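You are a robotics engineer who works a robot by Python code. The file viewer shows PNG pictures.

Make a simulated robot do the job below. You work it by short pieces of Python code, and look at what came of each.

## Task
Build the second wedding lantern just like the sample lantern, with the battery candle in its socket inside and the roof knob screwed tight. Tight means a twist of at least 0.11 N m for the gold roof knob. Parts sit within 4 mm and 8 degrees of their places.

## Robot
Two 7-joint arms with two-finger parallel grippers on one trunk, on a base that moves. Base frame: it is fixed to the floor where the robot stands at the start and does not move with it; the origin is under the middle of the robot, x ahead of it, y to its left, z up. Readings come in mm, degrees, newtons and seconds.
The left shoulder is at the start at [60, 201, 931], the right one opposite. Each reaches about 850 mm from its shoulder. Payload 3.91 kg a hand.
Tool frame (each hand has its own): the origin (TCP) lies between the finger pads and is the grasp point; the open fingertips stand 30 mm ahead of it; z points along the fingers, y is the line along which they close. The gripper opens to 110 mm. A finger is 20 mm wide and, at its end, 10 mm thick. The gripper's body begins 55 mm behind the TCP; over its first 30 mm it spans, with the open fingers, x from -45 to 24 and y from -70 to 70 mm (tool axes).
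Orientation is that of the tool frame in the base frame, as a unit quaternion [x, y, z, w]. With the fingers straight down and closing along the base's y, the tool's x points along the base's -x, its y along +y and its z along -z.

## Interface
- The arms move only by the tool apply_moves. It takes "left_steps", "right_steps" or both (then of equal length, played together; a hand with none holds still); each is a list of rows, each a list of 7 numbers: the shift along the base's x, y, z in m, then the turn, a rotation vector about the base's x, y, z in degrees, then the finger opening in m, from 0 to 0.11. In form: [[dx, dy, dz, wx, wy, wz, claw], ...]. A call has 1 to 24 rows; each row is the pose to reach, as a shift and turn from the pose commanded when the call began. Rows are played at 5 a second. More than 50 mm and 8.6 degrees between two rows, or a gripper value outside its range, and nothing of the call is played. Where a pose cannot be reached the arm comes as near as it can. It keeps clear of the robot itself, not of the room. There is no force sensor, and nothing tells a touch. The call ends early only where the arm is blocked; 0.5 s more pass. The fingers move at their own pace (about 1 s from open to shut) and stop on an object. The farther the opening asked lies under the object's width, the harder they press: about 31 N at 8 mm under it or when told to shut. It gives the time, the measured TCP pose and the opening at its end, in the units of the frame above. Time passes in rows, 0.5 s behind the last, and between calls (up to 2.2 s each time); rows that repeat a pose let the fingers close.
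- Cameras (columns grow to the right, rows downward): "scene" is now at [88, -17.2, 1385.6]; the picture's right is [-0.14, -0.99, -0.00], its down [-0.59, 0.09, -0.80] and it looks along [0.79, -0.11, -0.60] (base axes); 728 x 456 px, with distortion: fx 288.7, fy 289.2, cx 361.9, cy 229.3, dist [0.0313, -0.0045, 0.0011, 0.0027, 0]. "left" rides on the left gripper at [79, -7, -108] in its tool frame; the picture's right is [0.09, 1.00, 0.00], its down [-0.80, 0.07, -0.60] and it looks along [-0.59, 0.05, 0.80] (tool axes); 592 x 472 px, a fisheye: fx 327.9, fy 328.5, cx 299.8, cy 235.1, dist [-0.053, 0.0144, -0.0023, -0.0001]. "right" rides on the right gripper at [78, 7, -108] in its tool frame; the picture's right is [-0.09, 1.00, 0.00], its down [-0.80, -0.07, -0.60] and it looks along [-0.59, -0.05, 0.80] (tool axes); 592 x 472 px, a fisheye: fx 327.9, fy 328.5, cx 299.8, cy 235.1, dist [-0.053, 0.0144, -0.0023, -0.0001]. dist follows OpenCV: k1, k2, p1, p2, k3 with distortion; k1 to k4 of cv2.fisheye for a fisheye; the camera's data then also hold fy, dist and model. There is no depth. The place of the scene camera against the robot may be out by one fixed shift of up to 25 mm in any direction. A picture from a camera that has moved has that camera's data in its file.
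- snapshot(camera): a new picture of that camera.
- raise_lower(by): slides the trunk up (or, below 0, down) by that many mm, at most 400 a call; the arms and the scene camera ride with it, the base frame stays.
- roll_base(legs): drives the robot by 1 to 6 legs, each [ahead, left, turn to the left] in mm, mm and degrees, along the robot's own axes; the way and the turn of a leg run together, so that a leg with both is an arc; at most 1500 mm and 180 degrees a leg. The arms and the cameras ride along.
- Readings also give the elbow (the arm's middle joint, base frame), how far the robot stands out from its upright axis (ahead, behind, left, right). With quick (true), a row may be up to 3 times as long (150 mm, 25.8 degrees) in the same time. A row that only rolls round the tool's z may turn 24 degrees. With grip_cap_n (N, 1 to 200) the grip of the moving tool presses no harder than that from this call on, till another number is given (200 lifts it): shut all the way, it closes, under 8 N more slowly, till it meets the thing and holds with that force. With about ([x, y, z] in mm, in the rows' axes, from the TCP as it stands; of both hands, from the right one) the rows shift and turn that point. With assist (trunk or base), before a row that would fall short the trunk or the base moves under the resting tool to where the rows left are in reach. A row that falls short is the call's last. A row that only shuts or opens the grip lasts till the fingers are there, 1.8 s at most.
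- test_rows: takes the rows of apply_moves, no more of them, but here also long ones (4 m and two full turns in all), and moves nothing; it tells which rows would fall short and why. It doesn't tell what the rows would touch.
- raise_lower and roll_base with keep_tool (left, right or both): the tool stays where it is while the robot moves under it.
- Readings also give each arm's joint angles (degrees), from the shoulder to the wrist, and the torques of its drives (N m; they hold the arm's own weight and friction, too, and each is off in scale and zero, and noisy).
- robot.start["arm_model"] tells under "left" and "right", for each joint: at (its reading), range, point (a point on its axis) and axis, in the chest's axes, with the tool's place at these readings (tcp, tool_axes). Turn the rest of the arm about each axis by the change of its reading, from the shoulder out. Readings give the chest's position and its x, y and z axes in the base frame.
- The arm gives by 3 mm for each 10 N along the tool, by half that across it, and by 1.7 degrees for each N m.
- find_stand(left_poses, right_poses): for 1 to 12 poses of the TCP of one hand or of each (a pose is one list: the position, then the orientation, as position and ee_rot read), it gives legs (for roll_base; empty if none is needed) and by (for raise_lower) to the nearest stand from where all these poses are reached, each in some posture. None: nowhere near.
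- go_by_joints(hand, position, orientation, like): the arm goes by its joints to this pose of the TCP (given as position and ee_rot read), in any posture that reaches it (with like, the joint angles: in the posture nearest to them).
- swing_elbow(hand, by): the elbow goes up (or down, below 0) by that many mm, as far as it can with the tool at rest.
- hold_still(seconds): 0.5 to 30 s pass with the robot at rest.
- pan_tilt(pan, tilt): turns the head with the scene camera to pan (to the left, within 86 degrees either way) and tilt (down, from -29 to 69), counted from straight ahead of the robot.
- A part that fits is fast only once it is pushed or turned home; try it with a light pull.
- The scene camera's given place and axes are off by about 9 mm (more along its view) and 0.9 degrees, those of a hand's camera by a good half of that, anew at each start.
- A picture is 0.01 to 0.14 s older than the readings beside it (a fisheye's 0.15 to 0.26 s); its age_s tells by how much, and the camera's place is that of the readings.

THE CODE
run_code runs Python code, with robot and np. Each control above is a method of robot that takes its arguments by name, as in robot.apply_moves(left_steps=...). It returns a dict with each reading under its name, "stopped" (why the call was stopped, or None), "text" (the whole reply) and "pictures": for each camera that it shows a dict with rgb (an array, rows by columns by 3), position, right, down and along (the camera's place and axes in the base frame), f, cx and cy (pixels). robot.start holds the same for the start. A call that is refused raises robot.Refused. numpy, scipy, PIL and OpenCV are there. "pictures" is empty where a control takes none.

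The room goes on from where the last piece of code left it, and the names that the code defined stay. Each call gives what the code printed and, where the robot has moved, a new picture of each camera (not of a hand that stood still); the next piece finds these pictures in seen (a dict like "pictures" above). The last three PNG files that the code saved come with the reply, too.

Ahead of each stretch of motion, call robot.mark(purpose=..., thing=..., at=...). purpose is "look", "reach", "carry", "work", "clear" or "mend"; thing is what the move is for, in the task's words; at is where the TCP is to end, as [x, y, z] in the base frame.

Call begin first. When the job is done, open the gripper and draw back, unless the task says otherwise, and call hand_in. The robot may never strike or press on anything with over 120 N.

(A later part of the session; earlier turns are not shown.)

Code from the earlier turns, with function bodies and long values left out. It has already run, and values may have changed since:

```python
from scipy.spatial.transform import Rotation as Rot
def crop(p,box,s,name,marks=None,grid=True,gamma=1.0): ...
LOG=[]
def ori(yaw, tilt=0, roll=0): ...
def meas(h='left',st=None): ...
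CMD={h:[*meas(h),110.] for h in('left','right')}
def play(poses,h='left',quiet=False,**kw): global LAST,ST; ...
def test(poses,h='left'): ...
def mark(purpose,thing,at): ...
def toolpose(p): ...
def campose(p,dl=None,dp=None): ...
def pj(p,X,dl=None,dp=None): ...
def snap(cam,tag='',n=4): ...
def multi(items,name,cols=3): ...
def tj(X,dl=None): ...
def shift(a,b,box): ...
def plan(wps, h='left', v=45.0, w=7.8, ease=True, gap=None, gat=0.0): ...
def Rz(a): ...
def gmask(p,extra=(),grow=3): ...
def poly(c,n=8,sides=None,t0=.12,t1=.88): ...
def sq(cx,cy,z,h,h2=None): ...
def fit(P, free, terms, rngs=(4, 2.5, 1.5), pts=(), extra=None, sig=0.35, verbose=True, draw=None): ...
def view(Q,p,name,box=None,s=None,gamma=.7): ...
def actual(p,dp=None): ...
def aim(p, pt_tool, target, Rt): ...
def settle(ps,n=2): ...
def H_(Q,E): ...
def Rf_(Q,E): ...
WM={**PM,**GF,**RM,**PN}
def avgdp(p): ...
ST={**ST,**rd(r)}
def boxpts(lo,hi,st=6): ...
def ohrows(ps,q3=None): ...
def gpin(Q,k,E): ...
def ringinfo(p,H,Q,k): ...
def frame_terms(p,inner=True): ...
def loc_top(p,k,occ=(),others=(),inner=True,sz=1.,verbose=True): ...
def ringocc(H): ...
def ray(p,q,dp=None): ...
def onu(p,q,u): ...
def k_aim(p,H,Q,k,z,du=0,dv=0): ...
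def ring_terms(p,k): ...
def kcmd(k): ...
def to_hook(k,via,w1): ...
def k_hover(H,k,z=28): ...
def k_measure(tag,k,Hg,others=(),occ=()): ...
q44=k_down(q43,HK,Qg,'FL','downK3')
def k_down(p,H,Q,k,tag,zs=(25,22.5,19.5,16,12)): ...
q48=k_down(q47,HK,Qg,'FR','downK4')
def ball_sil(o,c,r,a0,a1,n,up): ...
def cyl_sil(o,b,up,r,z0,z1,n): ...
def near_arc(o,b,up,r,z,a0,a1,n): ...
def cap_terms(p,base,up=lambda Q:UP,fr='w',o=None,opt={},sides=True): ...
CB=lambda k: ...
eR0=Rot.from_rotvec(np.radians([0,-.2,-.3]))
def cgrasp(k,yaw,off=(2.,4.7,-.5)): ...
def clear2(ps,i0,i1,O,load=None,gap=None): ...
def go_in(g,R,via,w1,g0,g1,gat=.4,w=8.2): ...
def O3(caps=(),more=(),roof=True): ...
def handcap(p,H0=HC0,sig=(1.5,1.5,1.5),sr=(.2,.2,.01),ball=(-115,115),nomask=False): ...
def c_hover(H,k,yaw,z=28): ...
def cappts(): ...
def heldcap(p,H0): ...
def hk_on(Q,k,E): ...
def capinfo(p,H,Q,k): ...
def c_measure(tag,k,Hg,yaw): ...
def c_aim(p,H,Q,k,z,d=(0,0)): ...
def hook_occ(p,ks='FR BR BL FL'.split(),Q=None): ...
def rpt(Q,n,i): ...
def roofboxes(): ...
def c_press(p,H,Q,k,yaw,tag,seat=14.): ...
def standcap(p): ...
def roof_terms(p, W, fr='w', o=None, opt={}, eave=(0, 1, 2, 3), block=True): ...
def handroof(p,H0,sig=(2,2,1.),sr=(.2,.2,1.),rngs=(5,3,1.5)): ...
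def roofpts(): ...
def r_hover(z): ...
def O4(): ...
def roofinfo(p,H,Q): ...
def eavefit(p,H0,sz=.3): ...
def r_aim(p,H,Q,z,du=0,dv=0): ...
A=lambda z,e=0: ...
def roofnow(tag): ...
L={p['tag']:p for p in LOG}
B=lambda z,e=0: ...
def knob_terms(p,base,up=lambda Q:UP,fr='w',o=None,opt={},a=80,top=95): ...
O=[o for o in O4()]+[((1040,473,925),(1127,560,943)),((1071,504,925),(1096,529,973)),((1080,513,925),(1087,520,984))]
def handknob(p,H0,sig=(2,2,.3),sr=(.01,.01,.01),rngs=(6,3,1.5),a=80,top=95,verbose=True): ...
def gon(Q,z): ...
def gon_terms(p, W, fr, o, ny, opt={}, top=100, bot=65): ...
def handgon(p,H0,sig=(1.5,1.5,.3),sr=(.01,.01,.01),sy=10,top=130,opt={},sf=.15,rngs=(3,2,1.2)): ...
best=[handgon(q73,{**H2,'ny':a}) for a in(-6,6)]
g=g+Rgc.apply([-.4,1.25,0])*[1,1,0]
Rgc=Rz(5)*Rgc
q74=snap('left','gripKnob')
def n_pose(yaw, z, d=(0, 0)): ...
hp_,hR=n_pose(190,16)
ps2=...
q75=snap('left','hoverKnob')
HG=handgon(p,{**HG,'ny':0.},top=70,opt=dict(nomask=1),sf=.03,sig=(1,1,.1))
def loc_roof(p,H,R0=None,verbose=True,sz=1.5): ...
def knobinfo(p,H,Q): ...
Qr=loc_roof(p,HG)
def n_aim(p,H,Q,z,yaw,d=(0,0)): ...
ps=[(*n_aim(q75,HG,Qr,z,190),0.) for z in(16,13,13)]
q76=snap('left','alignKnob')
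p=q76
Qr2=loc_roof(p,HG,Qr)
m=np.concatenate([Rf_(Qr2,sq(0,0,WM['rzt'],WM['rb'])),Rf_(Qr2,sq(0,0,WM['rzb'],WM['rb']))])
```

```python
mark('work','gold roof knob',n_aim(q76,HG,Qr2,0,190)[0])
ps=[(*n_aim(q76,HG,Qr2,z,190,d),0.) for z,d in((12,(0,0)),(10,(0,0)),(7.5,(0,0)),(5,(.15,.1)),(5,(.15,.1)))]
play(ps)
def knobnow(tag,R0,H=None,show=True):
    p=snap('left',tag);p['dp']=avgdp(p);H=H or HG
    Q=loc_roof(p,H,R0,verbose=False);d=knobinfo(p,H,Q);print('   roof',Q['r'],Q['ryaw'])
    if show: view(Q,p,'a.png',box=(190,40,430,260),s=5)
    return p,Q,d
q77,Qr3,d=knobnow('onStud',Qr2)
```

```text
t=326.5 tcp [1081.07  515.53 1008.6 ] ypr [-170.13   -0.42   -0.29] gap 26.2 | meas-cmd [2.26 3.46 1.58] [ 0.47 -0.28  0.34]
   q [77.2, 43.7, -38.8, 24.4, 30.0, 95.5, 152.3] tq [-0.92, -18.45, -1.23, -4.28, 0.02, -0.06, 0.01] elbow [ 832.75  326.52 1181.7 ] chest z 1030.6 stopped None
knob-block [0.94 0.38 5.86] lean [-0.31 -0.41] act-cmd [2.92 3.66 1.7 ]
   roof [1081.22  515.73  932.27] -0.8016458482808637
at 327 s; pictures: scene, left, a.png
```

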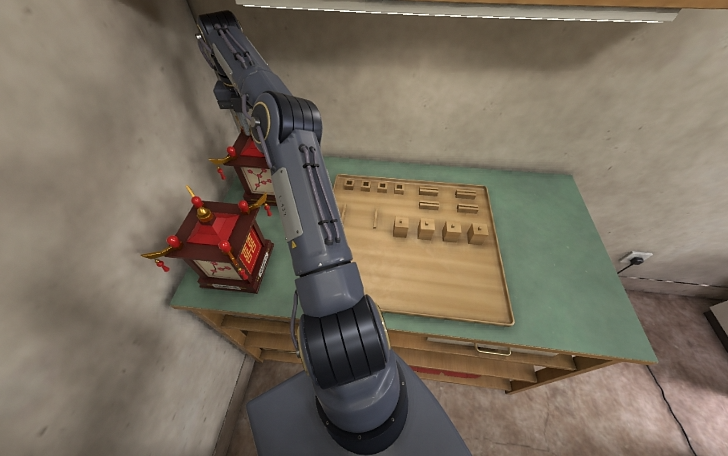

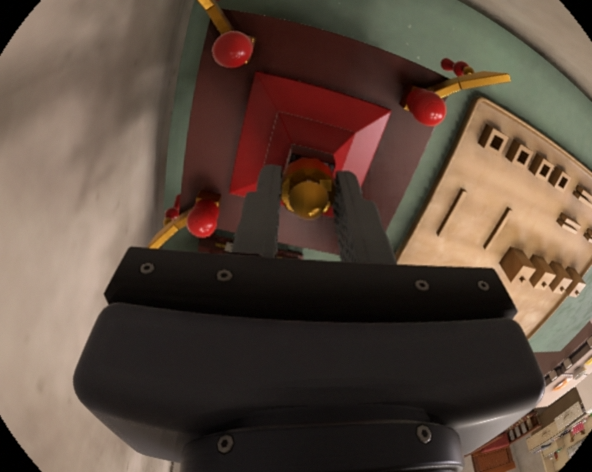

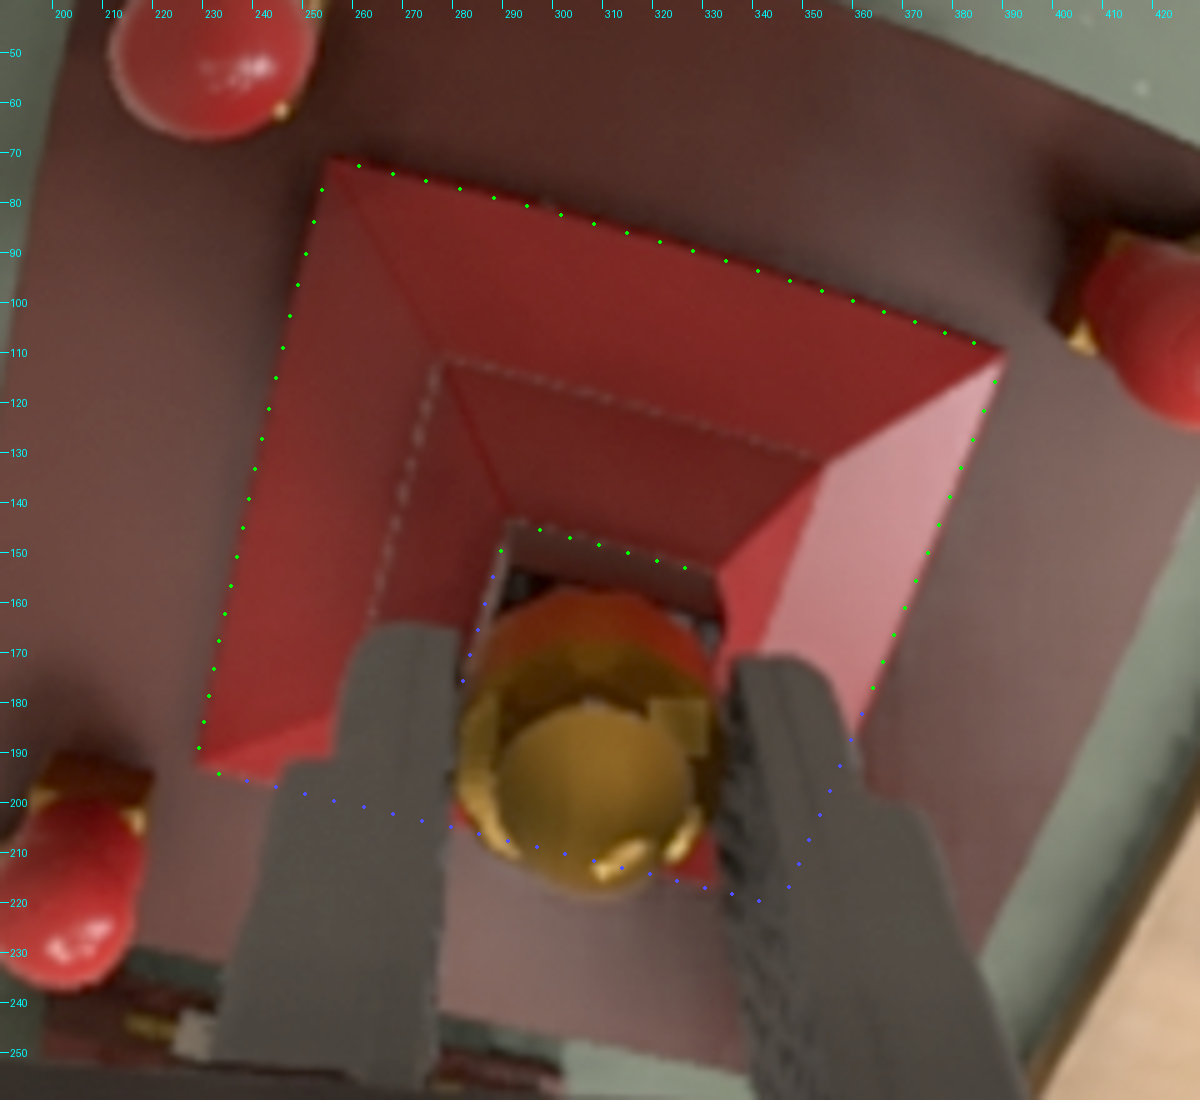

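```python
def roll(a,n=None,dz=0,gap=None,step=23.5):
    # a>0: clockwise seen from above
    p,R,g=CMD['left'];n=n or int(np.ceil(abs(a)/step))
    return [(p+[0,0,dz*min(1,(i+1)/n)],R*Rot.from_euler('z',a*(i+1)/n,degrees=True),g if gap is None else float(gap)) for i in range(n)]
p_,R_,_=CMD['left']
ps=[(p_+[.15,.1,-2],R_,0.)];sv=list(CMD['left']);CMD['left']=list(ps[0]);ps+=roll(100,dz=-.7);CMD['left']=sv
play(ps+ps[-1:])
q78,Qr4,d=knobnow('screw1',Qr3);print(ST["left joints allow a turn about the tool's z of"])
```

```text
t=328.2 tcp [1081.48  516.06 1009.2 ] ypr [90.18 -0.11 -0.61] gap 26.2 | meas-cmd [2.52 3.89 4.88] [ 0.   -0.52  0.65]
   q [79.9, 42.7, -27.6, 24.3, 21.4, 94.7, 54.3] tq [-0.76, -15.62, -0.35, -3.54, -0.11, 0.47, 0.03] elbow [ 825.87  336.31 1189.3 ] chest z 1030.6 stopped None
knob-block [ 0.21 -0.56  4.9 ] lean [-0.57  0.21] act-cmd [2.51 3.48 5.16]
   roof [1081.68  515.83  933.99] -6.313781573463858
[230.0, -120.0]
at 328 s; pictures: scene, left, a.png
```

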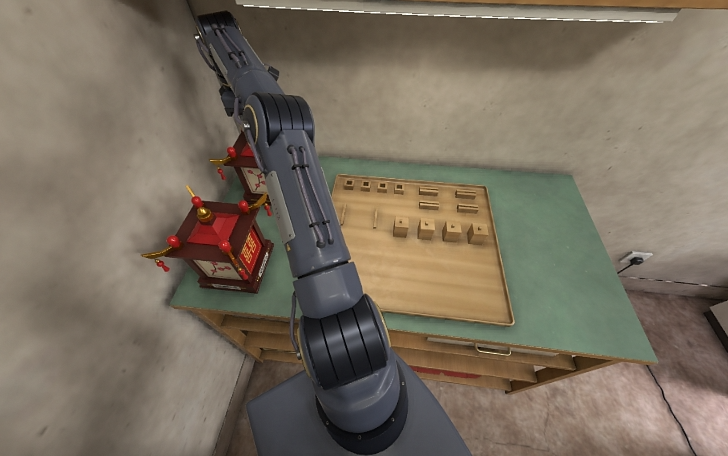

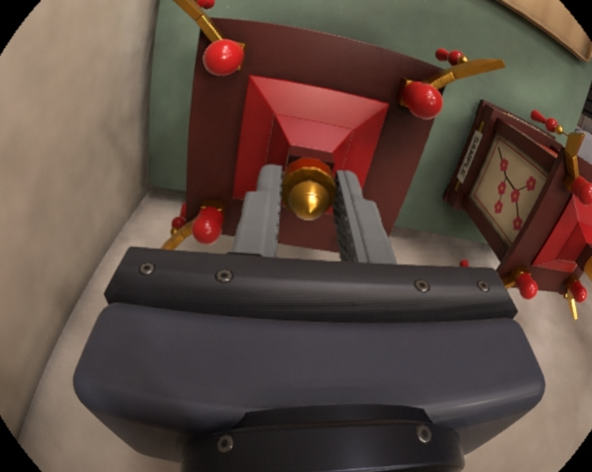

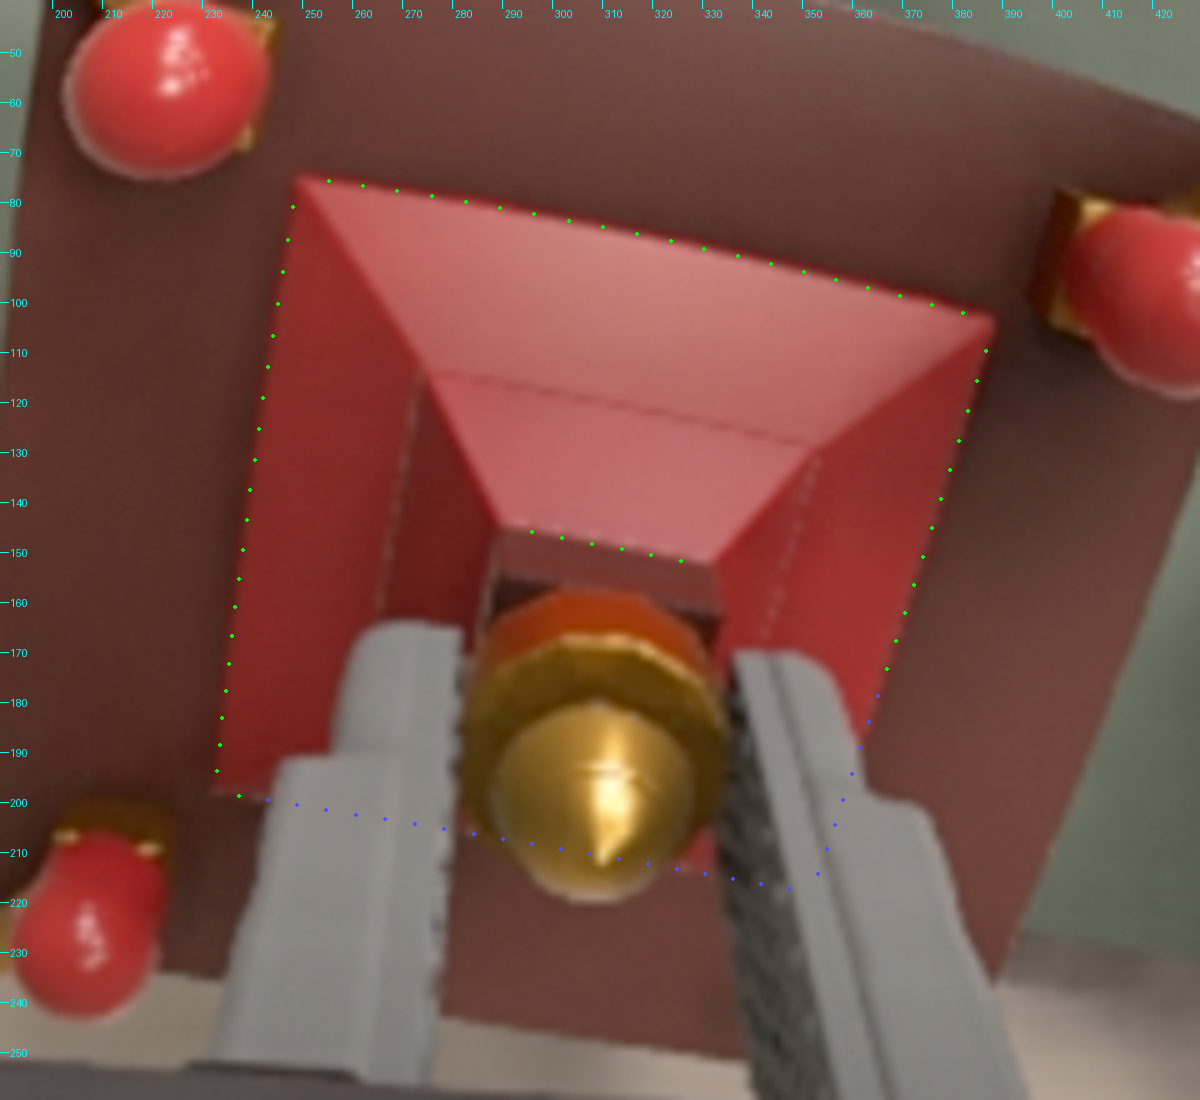

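```python
p=q78;print('age',p['age_s'])
for q,c in((q48,(193.5,217)),(q44,(374.5,244))):
    pass
S=[]
for t in('downK4','downK3','startW2'):
    q=L[t] if t in L else None
print(pj(p,np.array([[882,442,912],[882,623,912],[792.5,533.5,1000]]),None,p['dp']))
print(pj(q44,np.array([[882,442,912],[882,623,912]]),None,q44['dp']))
crop(p,(430,80,592,330),4,'a.png',marks=pj(p,np.array([[882,442,912],[882,623,912],[847.5,588.5,955],[847.5,478.5,955]]),None,p['dp']),gamma=.7)
s2=robot.snapshot(camera='scene')['pictures']['scene'];print([ (i,x['tag']) for i,x in enumerate(LOG) if x['cam']=='scene'][-3:])
crop(s2,(205,105,320,215),8,'b.png',gamma=.7)
p2=snap('left','screw1b');print(p2['age_s'],shift(p,p2,(430,90,590,300)))
```

```text
age 0.205
[[551.89 101.35]
 [486.45 268.34]
 [621.81 258.66]]
[[568.95 178.52]
 [373.46 244.26]]
[(44, 'post4'), (55, 'pushed'), (57, 'backoff')]
0.205 [-0. -0.]
at 328 s; pictures: a.png, b.png
```

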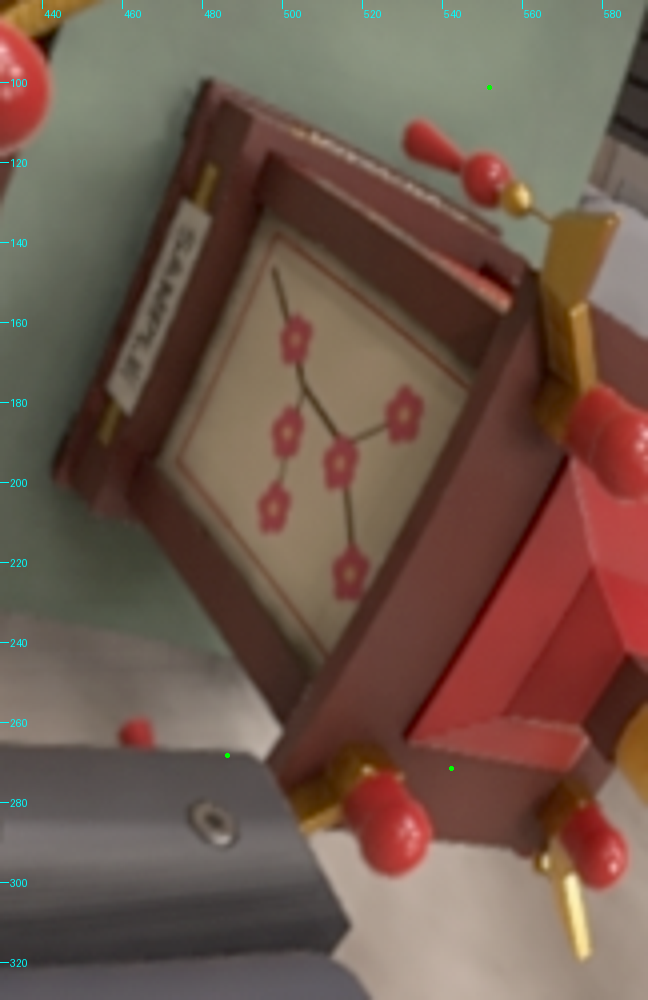

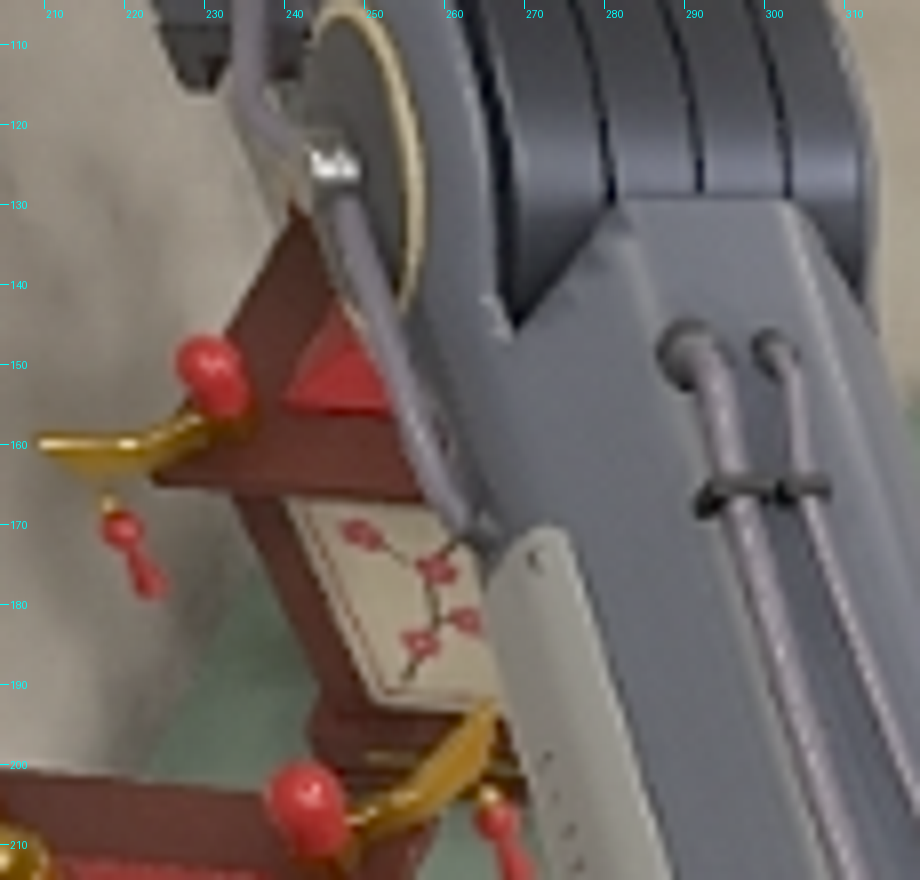

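```python
import inspect
p79,Qr5,d79=knobnow('q79',Qr2)
```

```text
knob-block [ 0.23 -0.56  4.9 ] lean [-0.57  0.21] act-cmd [2.51 3.48 5.16]
   roof [1081.67  515.82  934.  ] -6.301207726078279
at 328 s; pictures: a.png
```

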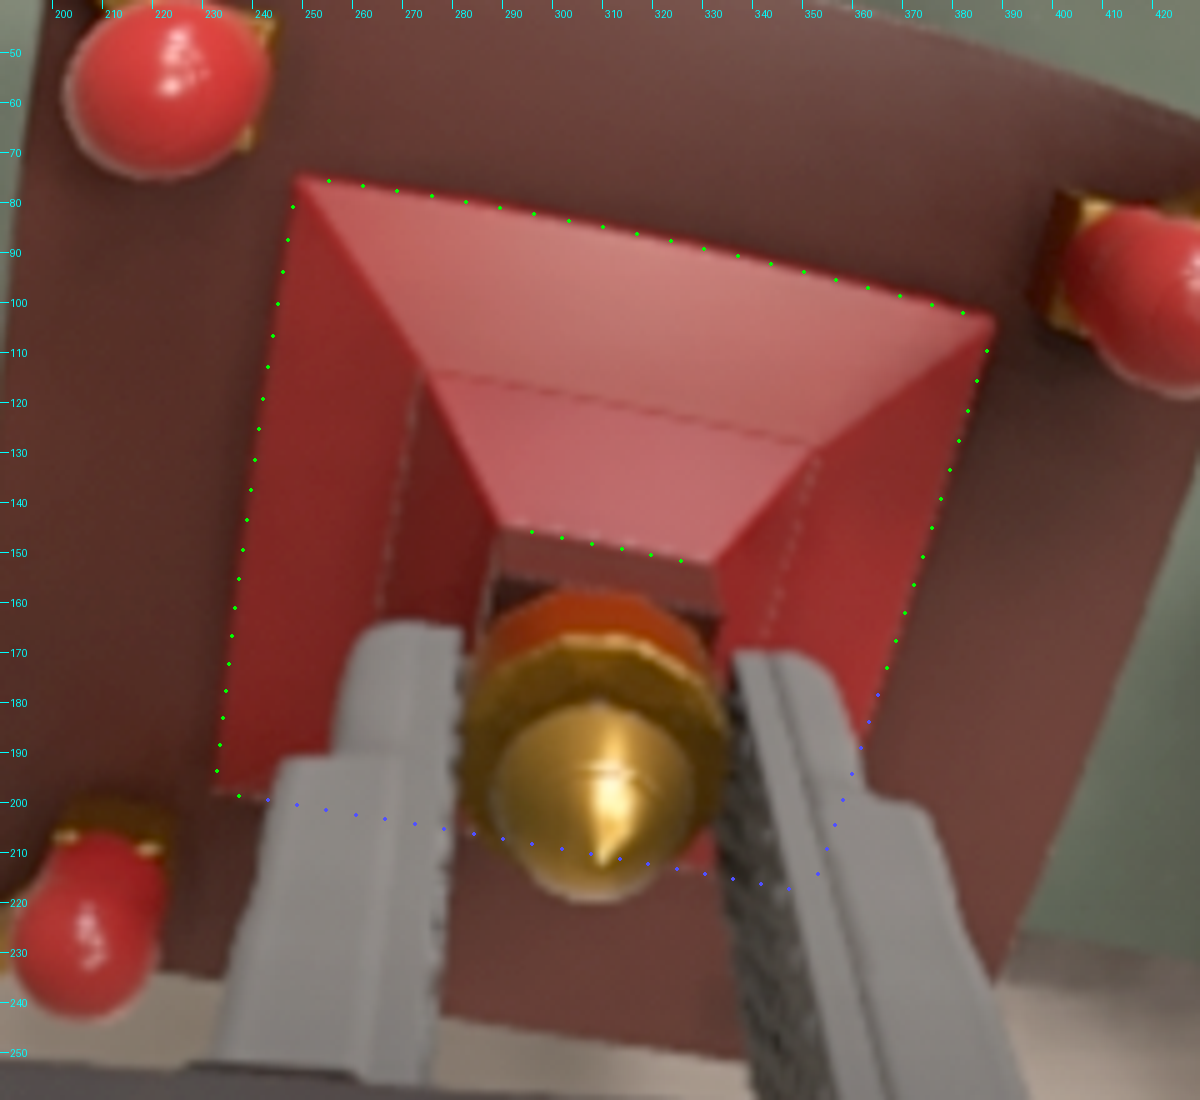

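```python
ps=roll(210,dz=-2.0);ps=settle(ps,2)
print(test(ps))
mark('work','gold roof knob',ps[-1][0]+[2.5,4.7,3])
r=play(ps)
print(ST['left_joint torques'],ST['left_joint angles'],ST['left_finger_gap'],ST["left joints allow a turn about the tool's z of"])
p80,Qr6,d80=knobnow('q80',Qr2)
```

```text
11 rows: every row is in reach
{'stopped': None, 'text': 'every row is in reach', 'every row is in reach': '', 'pictures': {}}
t=330.5 tcp [1080.96  516.92 1007.3 ] ypr [-120.2    -0.25   -0.04] gap 26.2 | meas-cmd [2.   4.75 4.98] [ 0.36 -0.    0.27]
   q [85.1, 42.1, -4.9, 23.5, 2.5, 94.3, -151.8] tq [0.01, -15.03, -0.15, -3.63, -0.3, -0.01, -0.02] elbow [ 815.66  352.82 1188.8 ] chest z 1031.0 stopped None
[0.01, -15.03, -0.15, -3.63, -0.3, -0.01, -0.02] [85.1, 42.1, -4.9, 23.5, 2.5, 94.3, -151.8] 26.2 [20.0, -330.0]
knob-block [-0.11  0.45  4.55] lean [-0.06 -0.29] act-cmd [2.63 4.85 5.28]
   roof [1081.77  517.03  932.47] -3.766880207449719
at 331 s; pictures: scene, left, a.png
```

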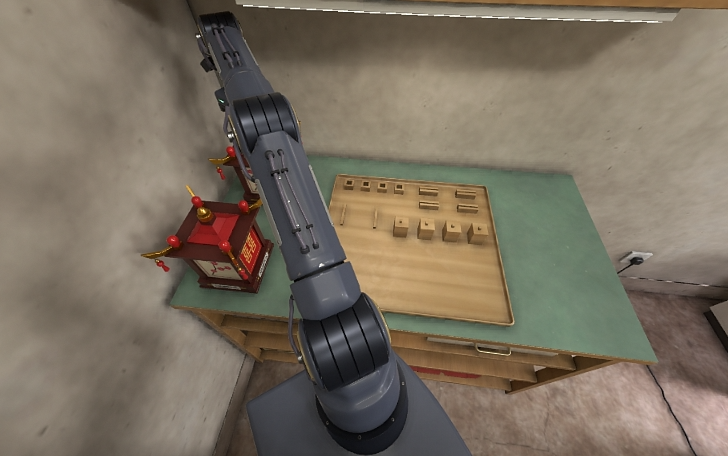

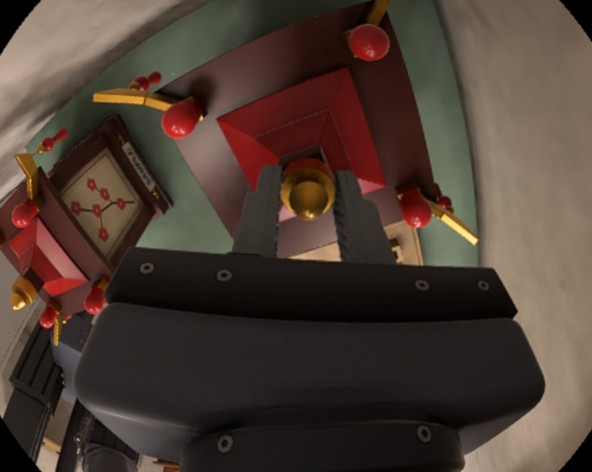

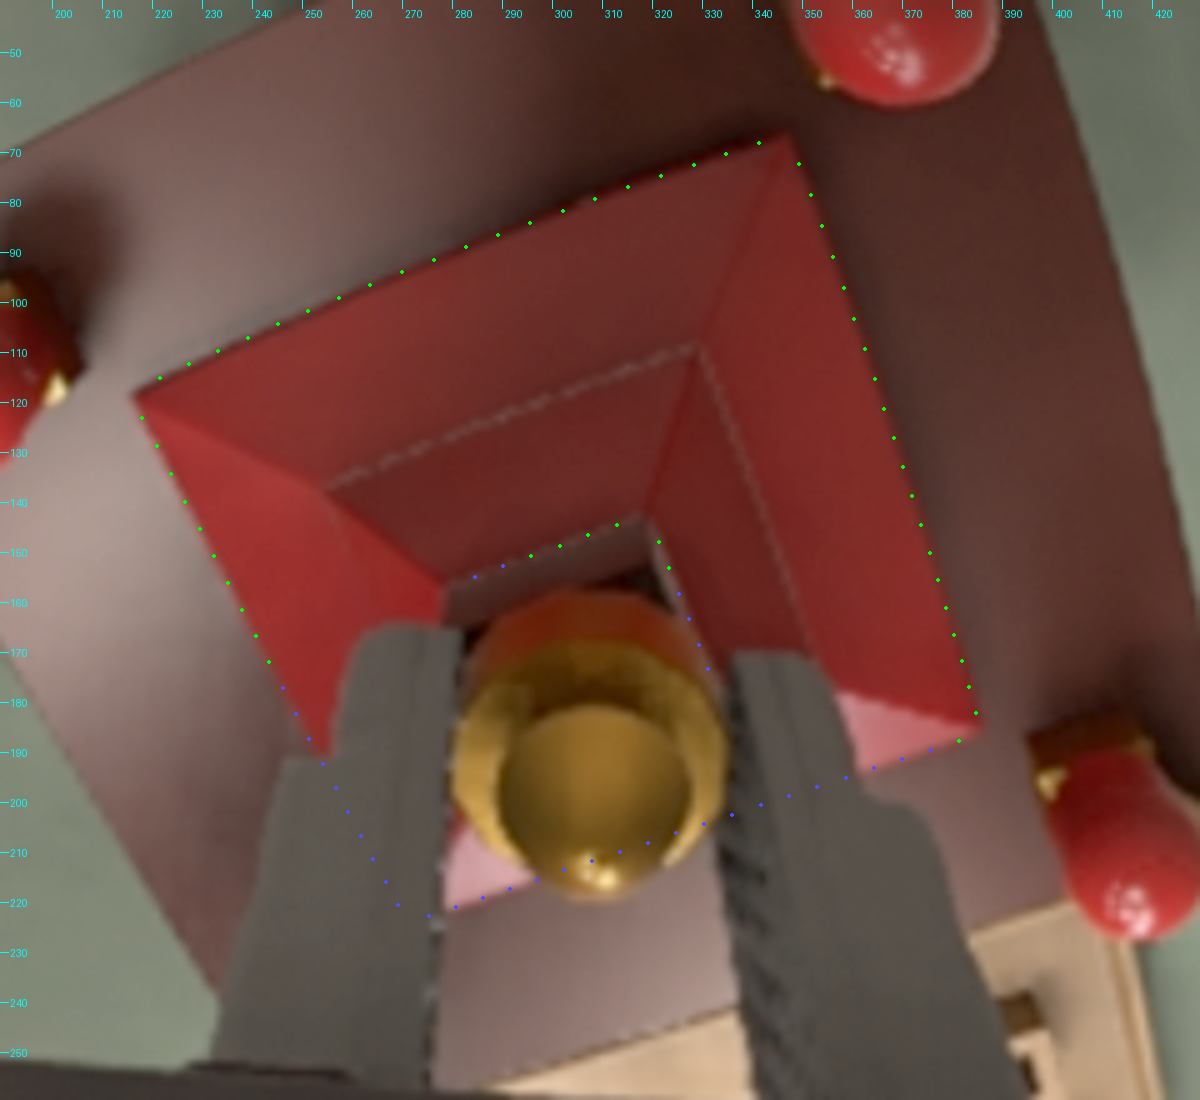

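```python
print(p80.get('age_s'),p80['dp'])
for P in [(792.5,533.5,1002),(792.5,533.5,985),(882,442,958),(882,623,958),(847.5,478.5,960),(847.5,588.5,960)]:
    print(P,pj(p80,np.array([P],float)))
from PIL import Image
im=Image.fromarray(p80['rgb']).resize((592*3,472*3),Image.LANCZOS);im.save('a.png')
```

```text
0.227 [-0.63 -0.1  -0.29 -0.05 -0.03  0.03]
(792.5, 533.5, 1002) [[ 20.15 316.62]]
(792.5, 533.5, 985) [[ 27.62 304.05]]
(882, 442, 958) [[145.39 327.08]]
(882, 623, 958) [[ 16.18 177.56]]
(847.5, 478.5, 960) [[ 98.73 311.74]]
(847.5, 588.5, 960) [[ 22.85 227.17]]
at 331 s; pictures: a.png
```

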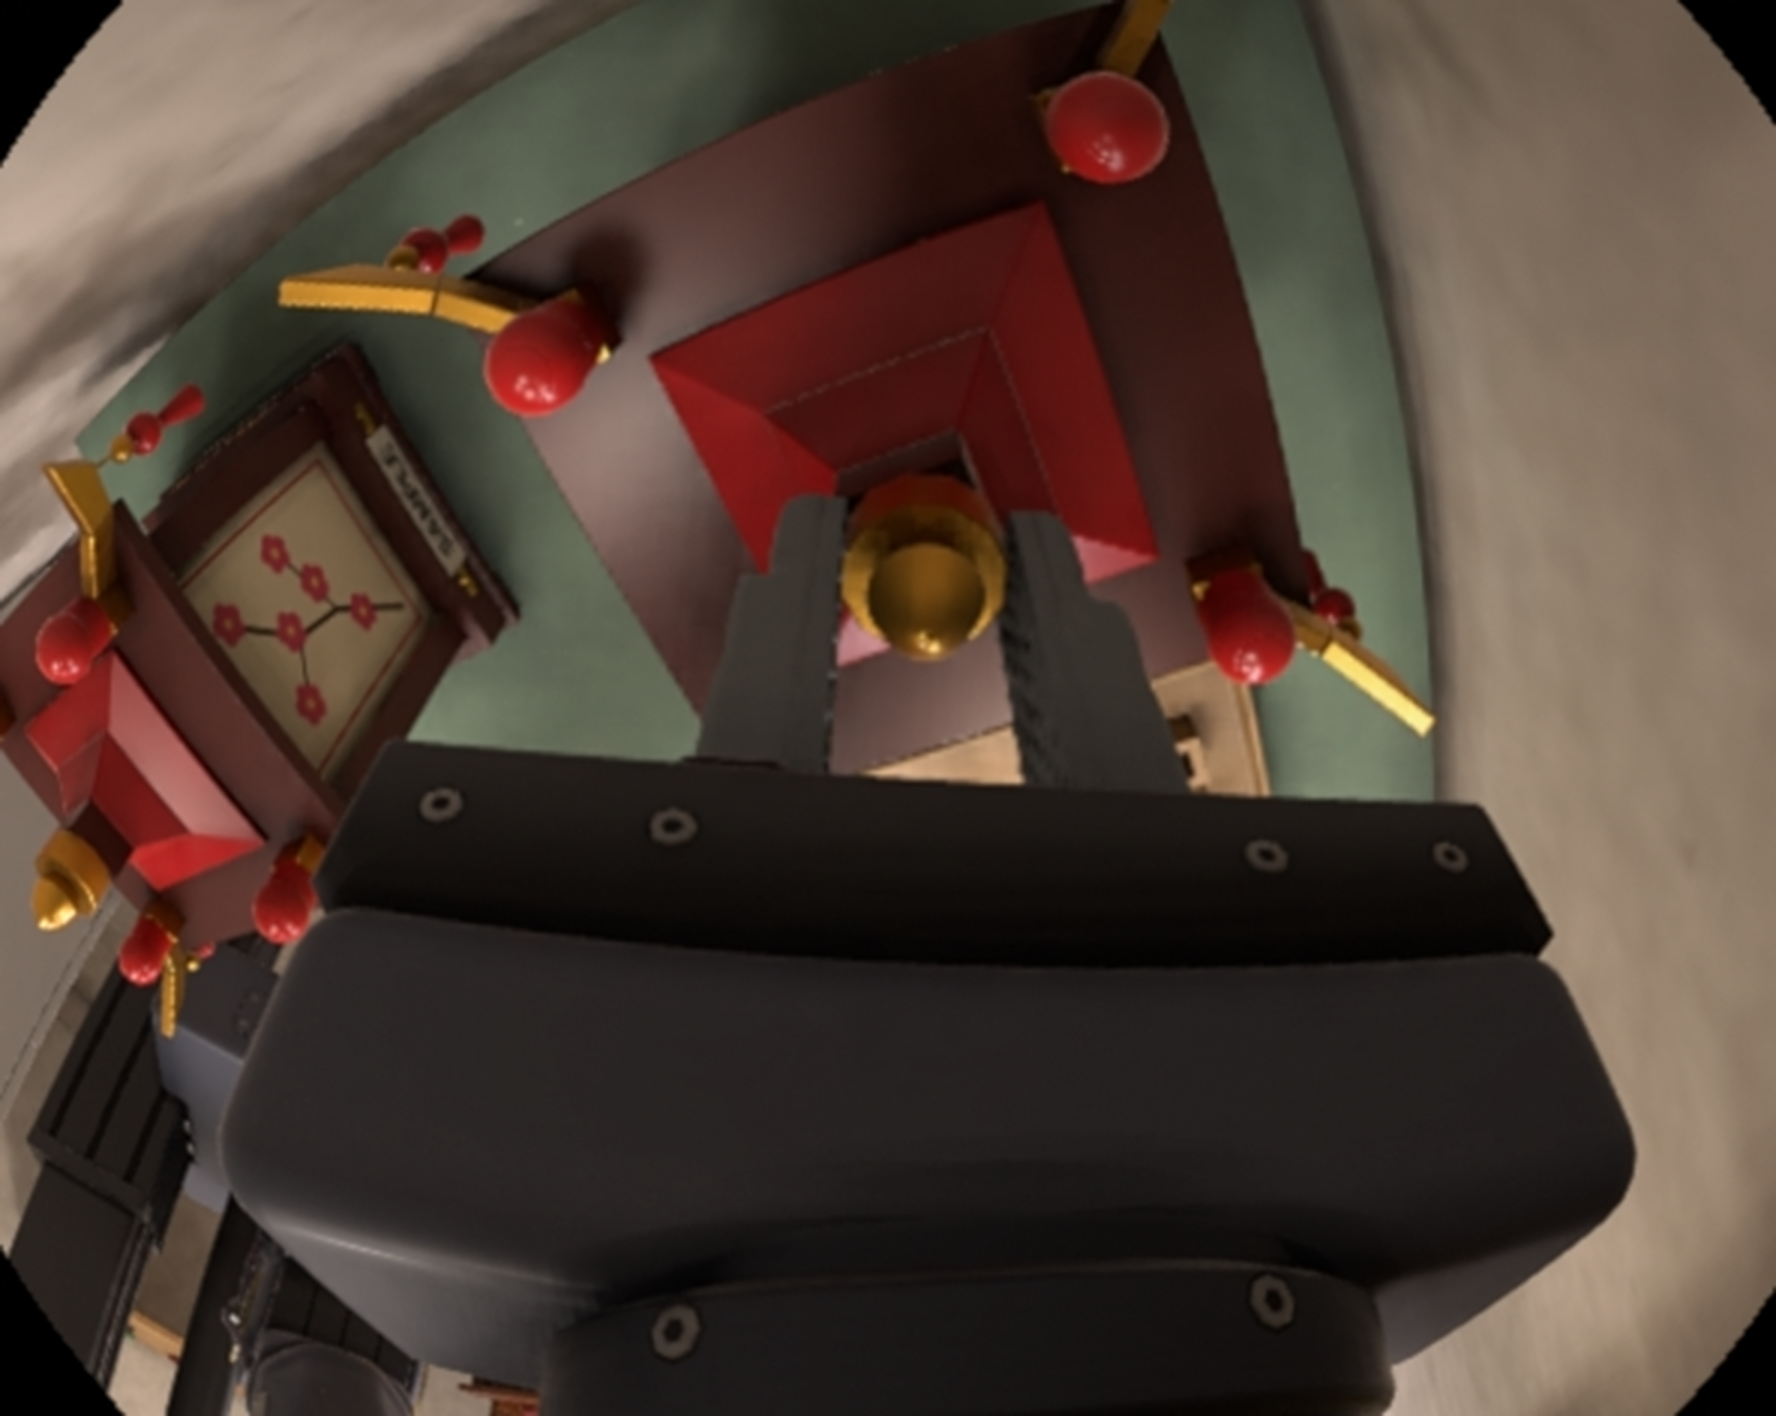

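```python
def regrip_rows(a,up):
    p,R,g=CMD['left'];p=p+[0,0,up]
    ps=[(p,R,g),(p,R,40.)]
    n=int(np.ceil(a/23.6))
    ps+=[(p,R*Rot.from_euler('z',-a*(i+1)/n,degrees=True),40.) for i in range(n)]
    return ps
ps=regrip_rows(330,4.8);t=test(ps)
if 'every row' not in t['text']:
    ps=regrip_rows(300,4.8);t=test(ps)
ohrows(ps[::3])
print(len(ps))
```

```text
16 rows: every row is in reach
[77, 77, 77, 77, 77, 83] ik err 27.0
16
at 331 s; pictures: scene
```

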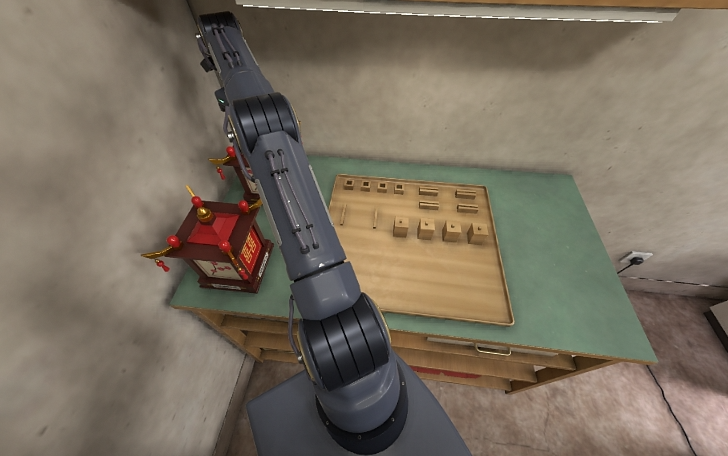

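```python
mark('reach','gold roof knob',ps[-1][0]+[2.5,4.7,0])
r=play(settle(ps,1))
print(ST["left joints allow a turn about the tool's z of"])
p81=snap('left','q81');p81['dp']=avgdp(p81)
Qr7=loc_roof(p81,HG,Qr2,verbose=False);knobinfo(p81,HG,Qr7);print(Qr7['r'],Qr7['ryaw'])
view(Qr7,p81,'a.png',box=(190,40,430,260),s=5)
```

```text
t=334.3 tcp [1081.34  515.66 1006.7 ] ypr [-149.91    0.11   -0.  ] gap 40.1 | meas-cmd [ 2.38  3.49 -0.42] [0.06 0.19 0.56]
   q [78.0, 44.2, -37.7, 23.2, 29.7, 96.2, 172.8] tq [-0.74, -19.44, -1.02, -5.25, -0.04, -0.01, 0.07] elbow [ 832.25  328.27 1178.3 ] chest z 1031.2 stopped None
[350.0, 0.0]
knob-block [0.31 1.74 4.8 ] lean [0.06 0.03] act-cmd [3.32 3.93 0.01]
[1082.12  514.58  931.75] 6.361989165914649
at 334 s; pictures: scene, left, a.png
```

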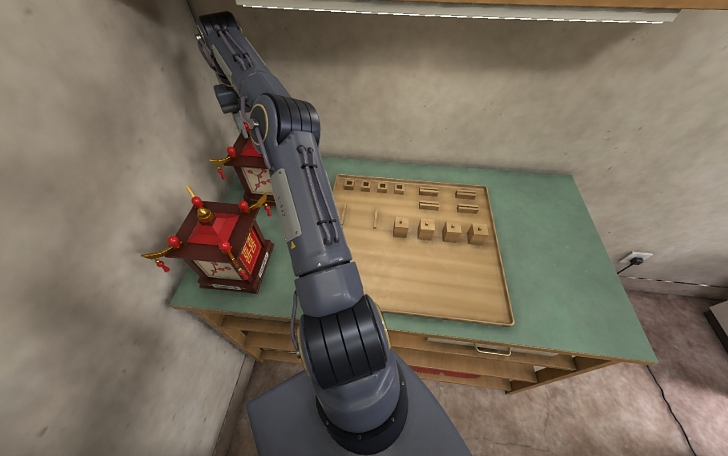

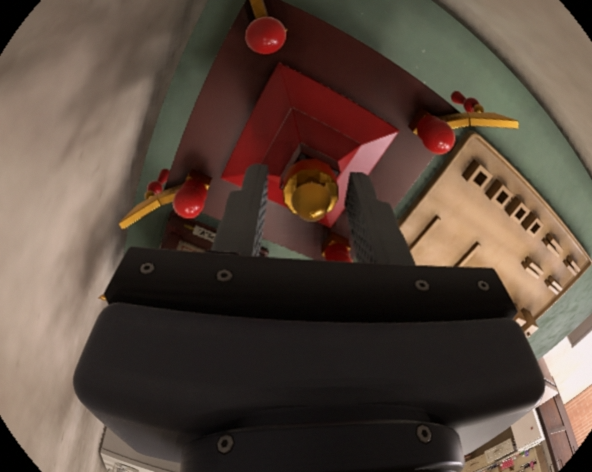

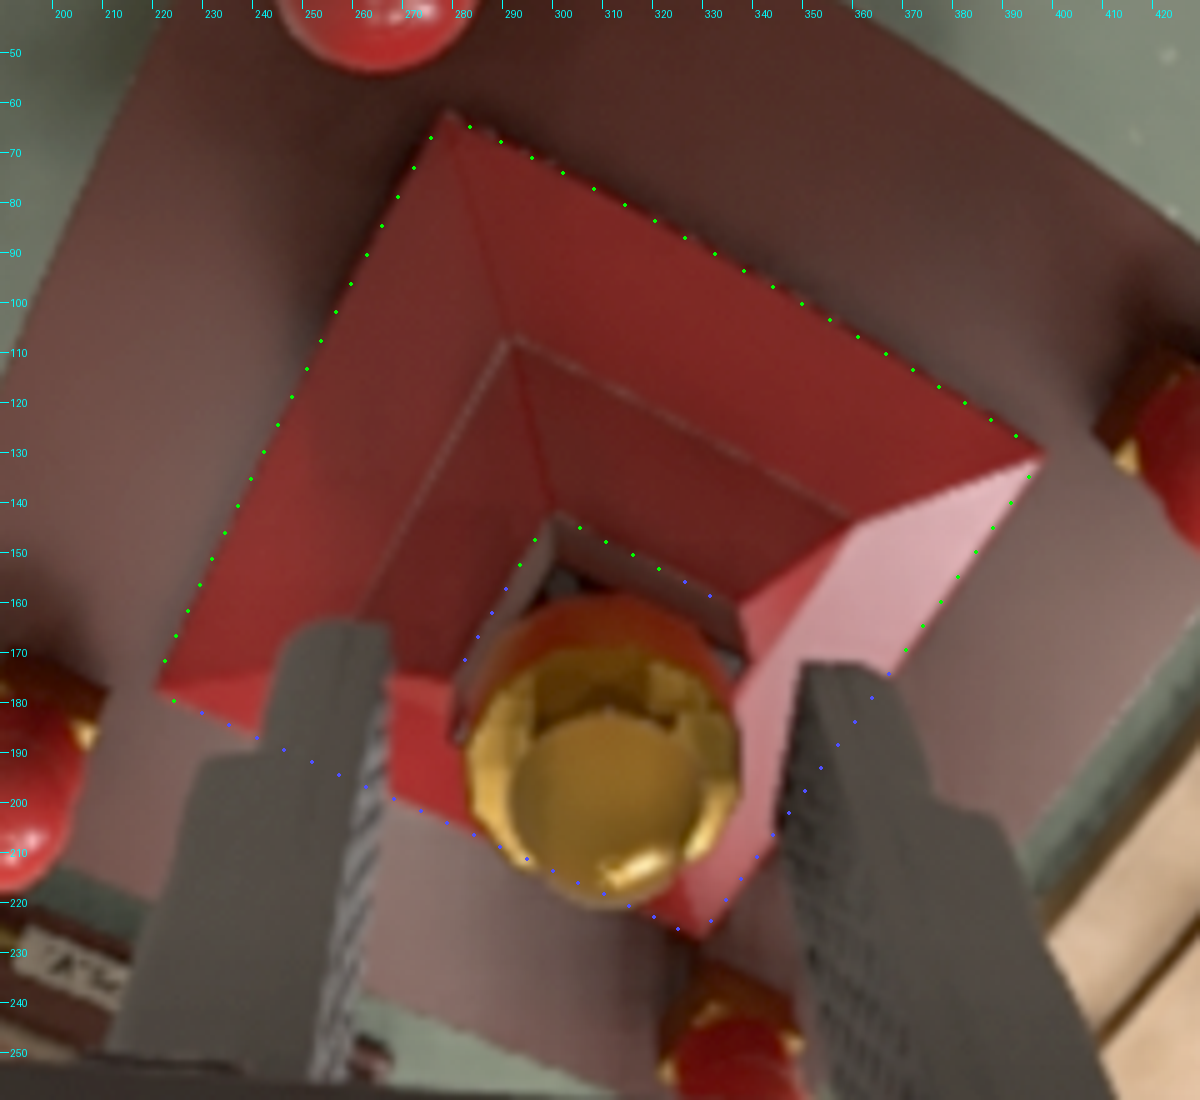

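```python
p,R,g=CMD['left'];p=p+[.3,-1.0,0]
ps=[(p,R,40.),(p,R,0.)]
n=10;a=235
ps+=[(p+[0,0,-1.2*min(1,(i+1)/2)-2.15*(i+1)/n],R*Rot.from_euler('z',a*(i+1)/n,degrees=True),0.) for i in range(n)]
ps=settle(ps,2)
t=test(ps)
mark('work','gold roof knob',ps[-1][0]+[2.5,4.7,1])
r=play(ps,grip_cap_n=8)
print(ST["left joints allow a turn about the tool's z of"])
p82,Qr8,d82=knobnow('q82',Qr2)
```

```text
14 rows: every row is in reach
t=338.4 tcp [1081.15  514.91 1006.3 ] ypr [-25.58   0.15  -0.05] gap 27.0 | meas-cmd [1.89 3.73 2.53] [ 0.   -0.03 -0.11]
   q [82.4, 42.4, -16.4, 23.8, 12.2, 94.4, -59.2] tq [-0.45, -17.54, -0.22, -3.91, -0.05, 0.1, -0.01] elbow [ 818.4  343.6 1188.1] chest z 1030.9 stopped None
[110.0, -230.0]
knob-block [-1.75  0.3   3.  ] lean [-0.09  0.18] act-cmd [1.32 4.33 2.94]
   roof [1082.09  515.12  933.13] -3.4770983457423053
at 338 s; pictures: scene, left, a.png
```

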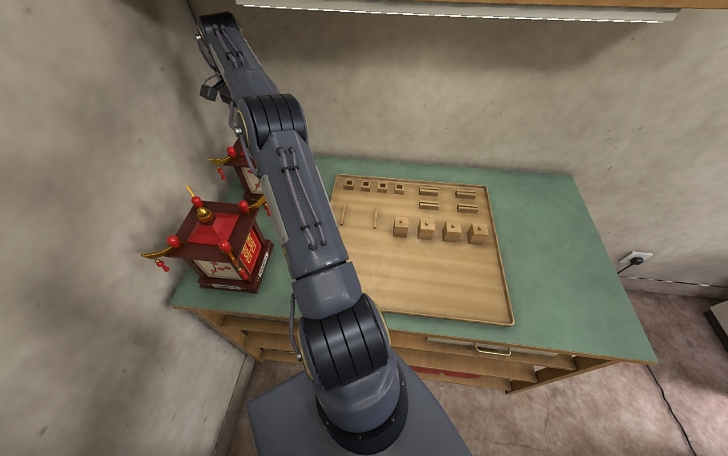

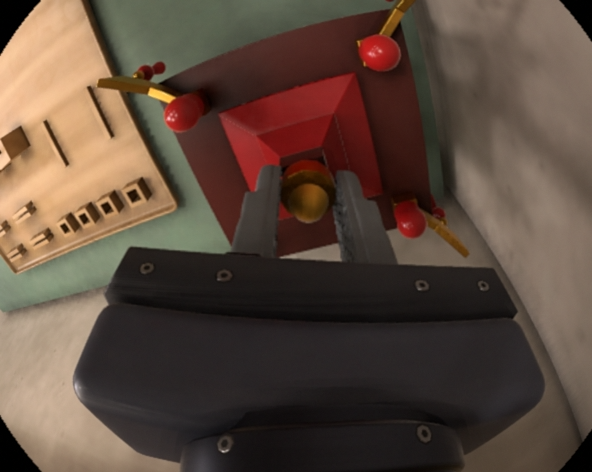

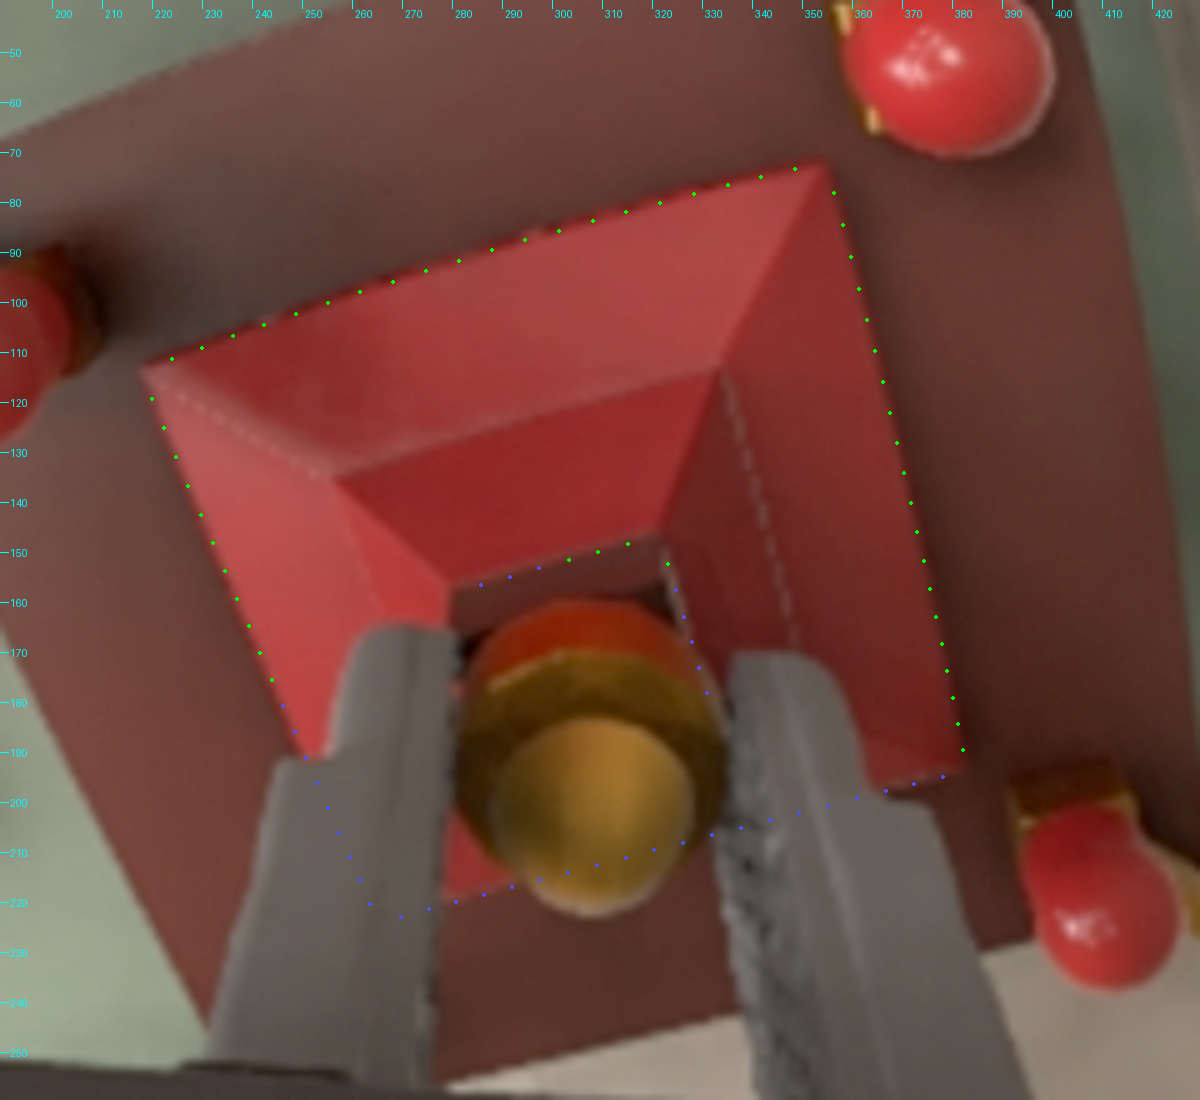

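```python
L={p['tag']:p for p in LOG}
print({k:WM[k] for k in WM if k.startswith('r')})
print({k:v for k,v in HG.items() if not k.startswith('_')})
for t in ['q74','q75','q76','q77','q78','q80','q81','q82']:
    if t in L:
        p=L[t];tm,Rm=meas('left',p['rd']);tp,Rp=toolpose(p)
        print(t,p['rd']['time_s'],'cmd',p['cmd'][0],'meas',tm,'pic',tp,'gap',p['rd']['left_finger_gap'],p['rd']['left_joint torques'],p['rd']['left_joint angles'][-1])
T7=np.array([p['rd']['left_joint torques'][-1] for p in LOG if p['cam']=='left']);print(len(T7),T7.mean(),T7.std(),T7[-40:])
box=(270,135,345,228)
multi([(L[t],box,8) for t in ['q76','q77','q78','q80','q81','q82'] if t in L],'a.png',cols=3)
```

```text
{'ro': np.float64(22.683747295712212), 'ri': np.float64(19.334087340502872), 'rz': np.float64(4.942183211677407), 'r': array([870.76, 193.6 , 771.56]), 'ryaw': np.float64(-25.68247383539066), 'rh': 42.9, 'rm': np.float64(23.731065677249372), 'rzm': np.float64(8.611740703715846), 'rb': np.float64(11.986083570360067), 'rzb': np.float64(24.96274672220917), 'rzt': np.float64(38.74611071719811), 'rzs': 49.5, 'rim': 3.0}
{'nf': np.float64(13.511724667395171), 'nh': np.float64(11.61327487454381), 'ny': np.float64(0.36903047326294436), 'Rin': Rotation.from_matrix(array([[-1.,  0.,  0.],
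                            [ 0.,  1.,  0.],
                            [ 0.,  0., -1.]])), 'ht': array([ 0.28, -0.11, 31.84]), 'hr': array([-0., -0.,  0.])}
q80 330.5 cmd [1078.96  512.17 1002.32] meas [1080.96  516.92 1007.3 ] pic [1082.21  517.12 1007.89] gap 26.2 [0.01, -15.03, -0.15, -3.63, -0.3, -0.01, -0.02] -151.8
q81 334.3 cmd [1078.96  512.17 1007.12] meas [1081.34  515.66 1006.7 ] pic [1083.21  516.54 1007.56] gap 40.1 [-0.74, -19.44, -1.02, -5.25, -0.04, -0.01, 0.07] 172.8
q82 338.4 cmd [1079.26  511.17 1003.77] meas [1081.15  514.91 1006.3 ] pic [1080.02  516.09 1007.12] gap 27.0 [-0.45, -17.54, -0.22, -3.91, -0.05, 0.1, -0.01] -59.2
124 0.03741935483870969 0.04154032179783442 [ 0.1   0.09  0.03  0.01 -0.06  0.08  0.02  0.05  0.01  0.08  0.13  0.    0.06  0.1  -0.03  0.13  0.    0.07  0.    0.01 -0.03  0.08 -0.04 -0.01
 -0.03 -0.01  0.03  0.07 -0.01  0.01  0.03 -0.04 -0.02  0.01  0.03  0.03  0.03 -0.02  0.07 -0.01]
at 338 s; pictures: a.png
```

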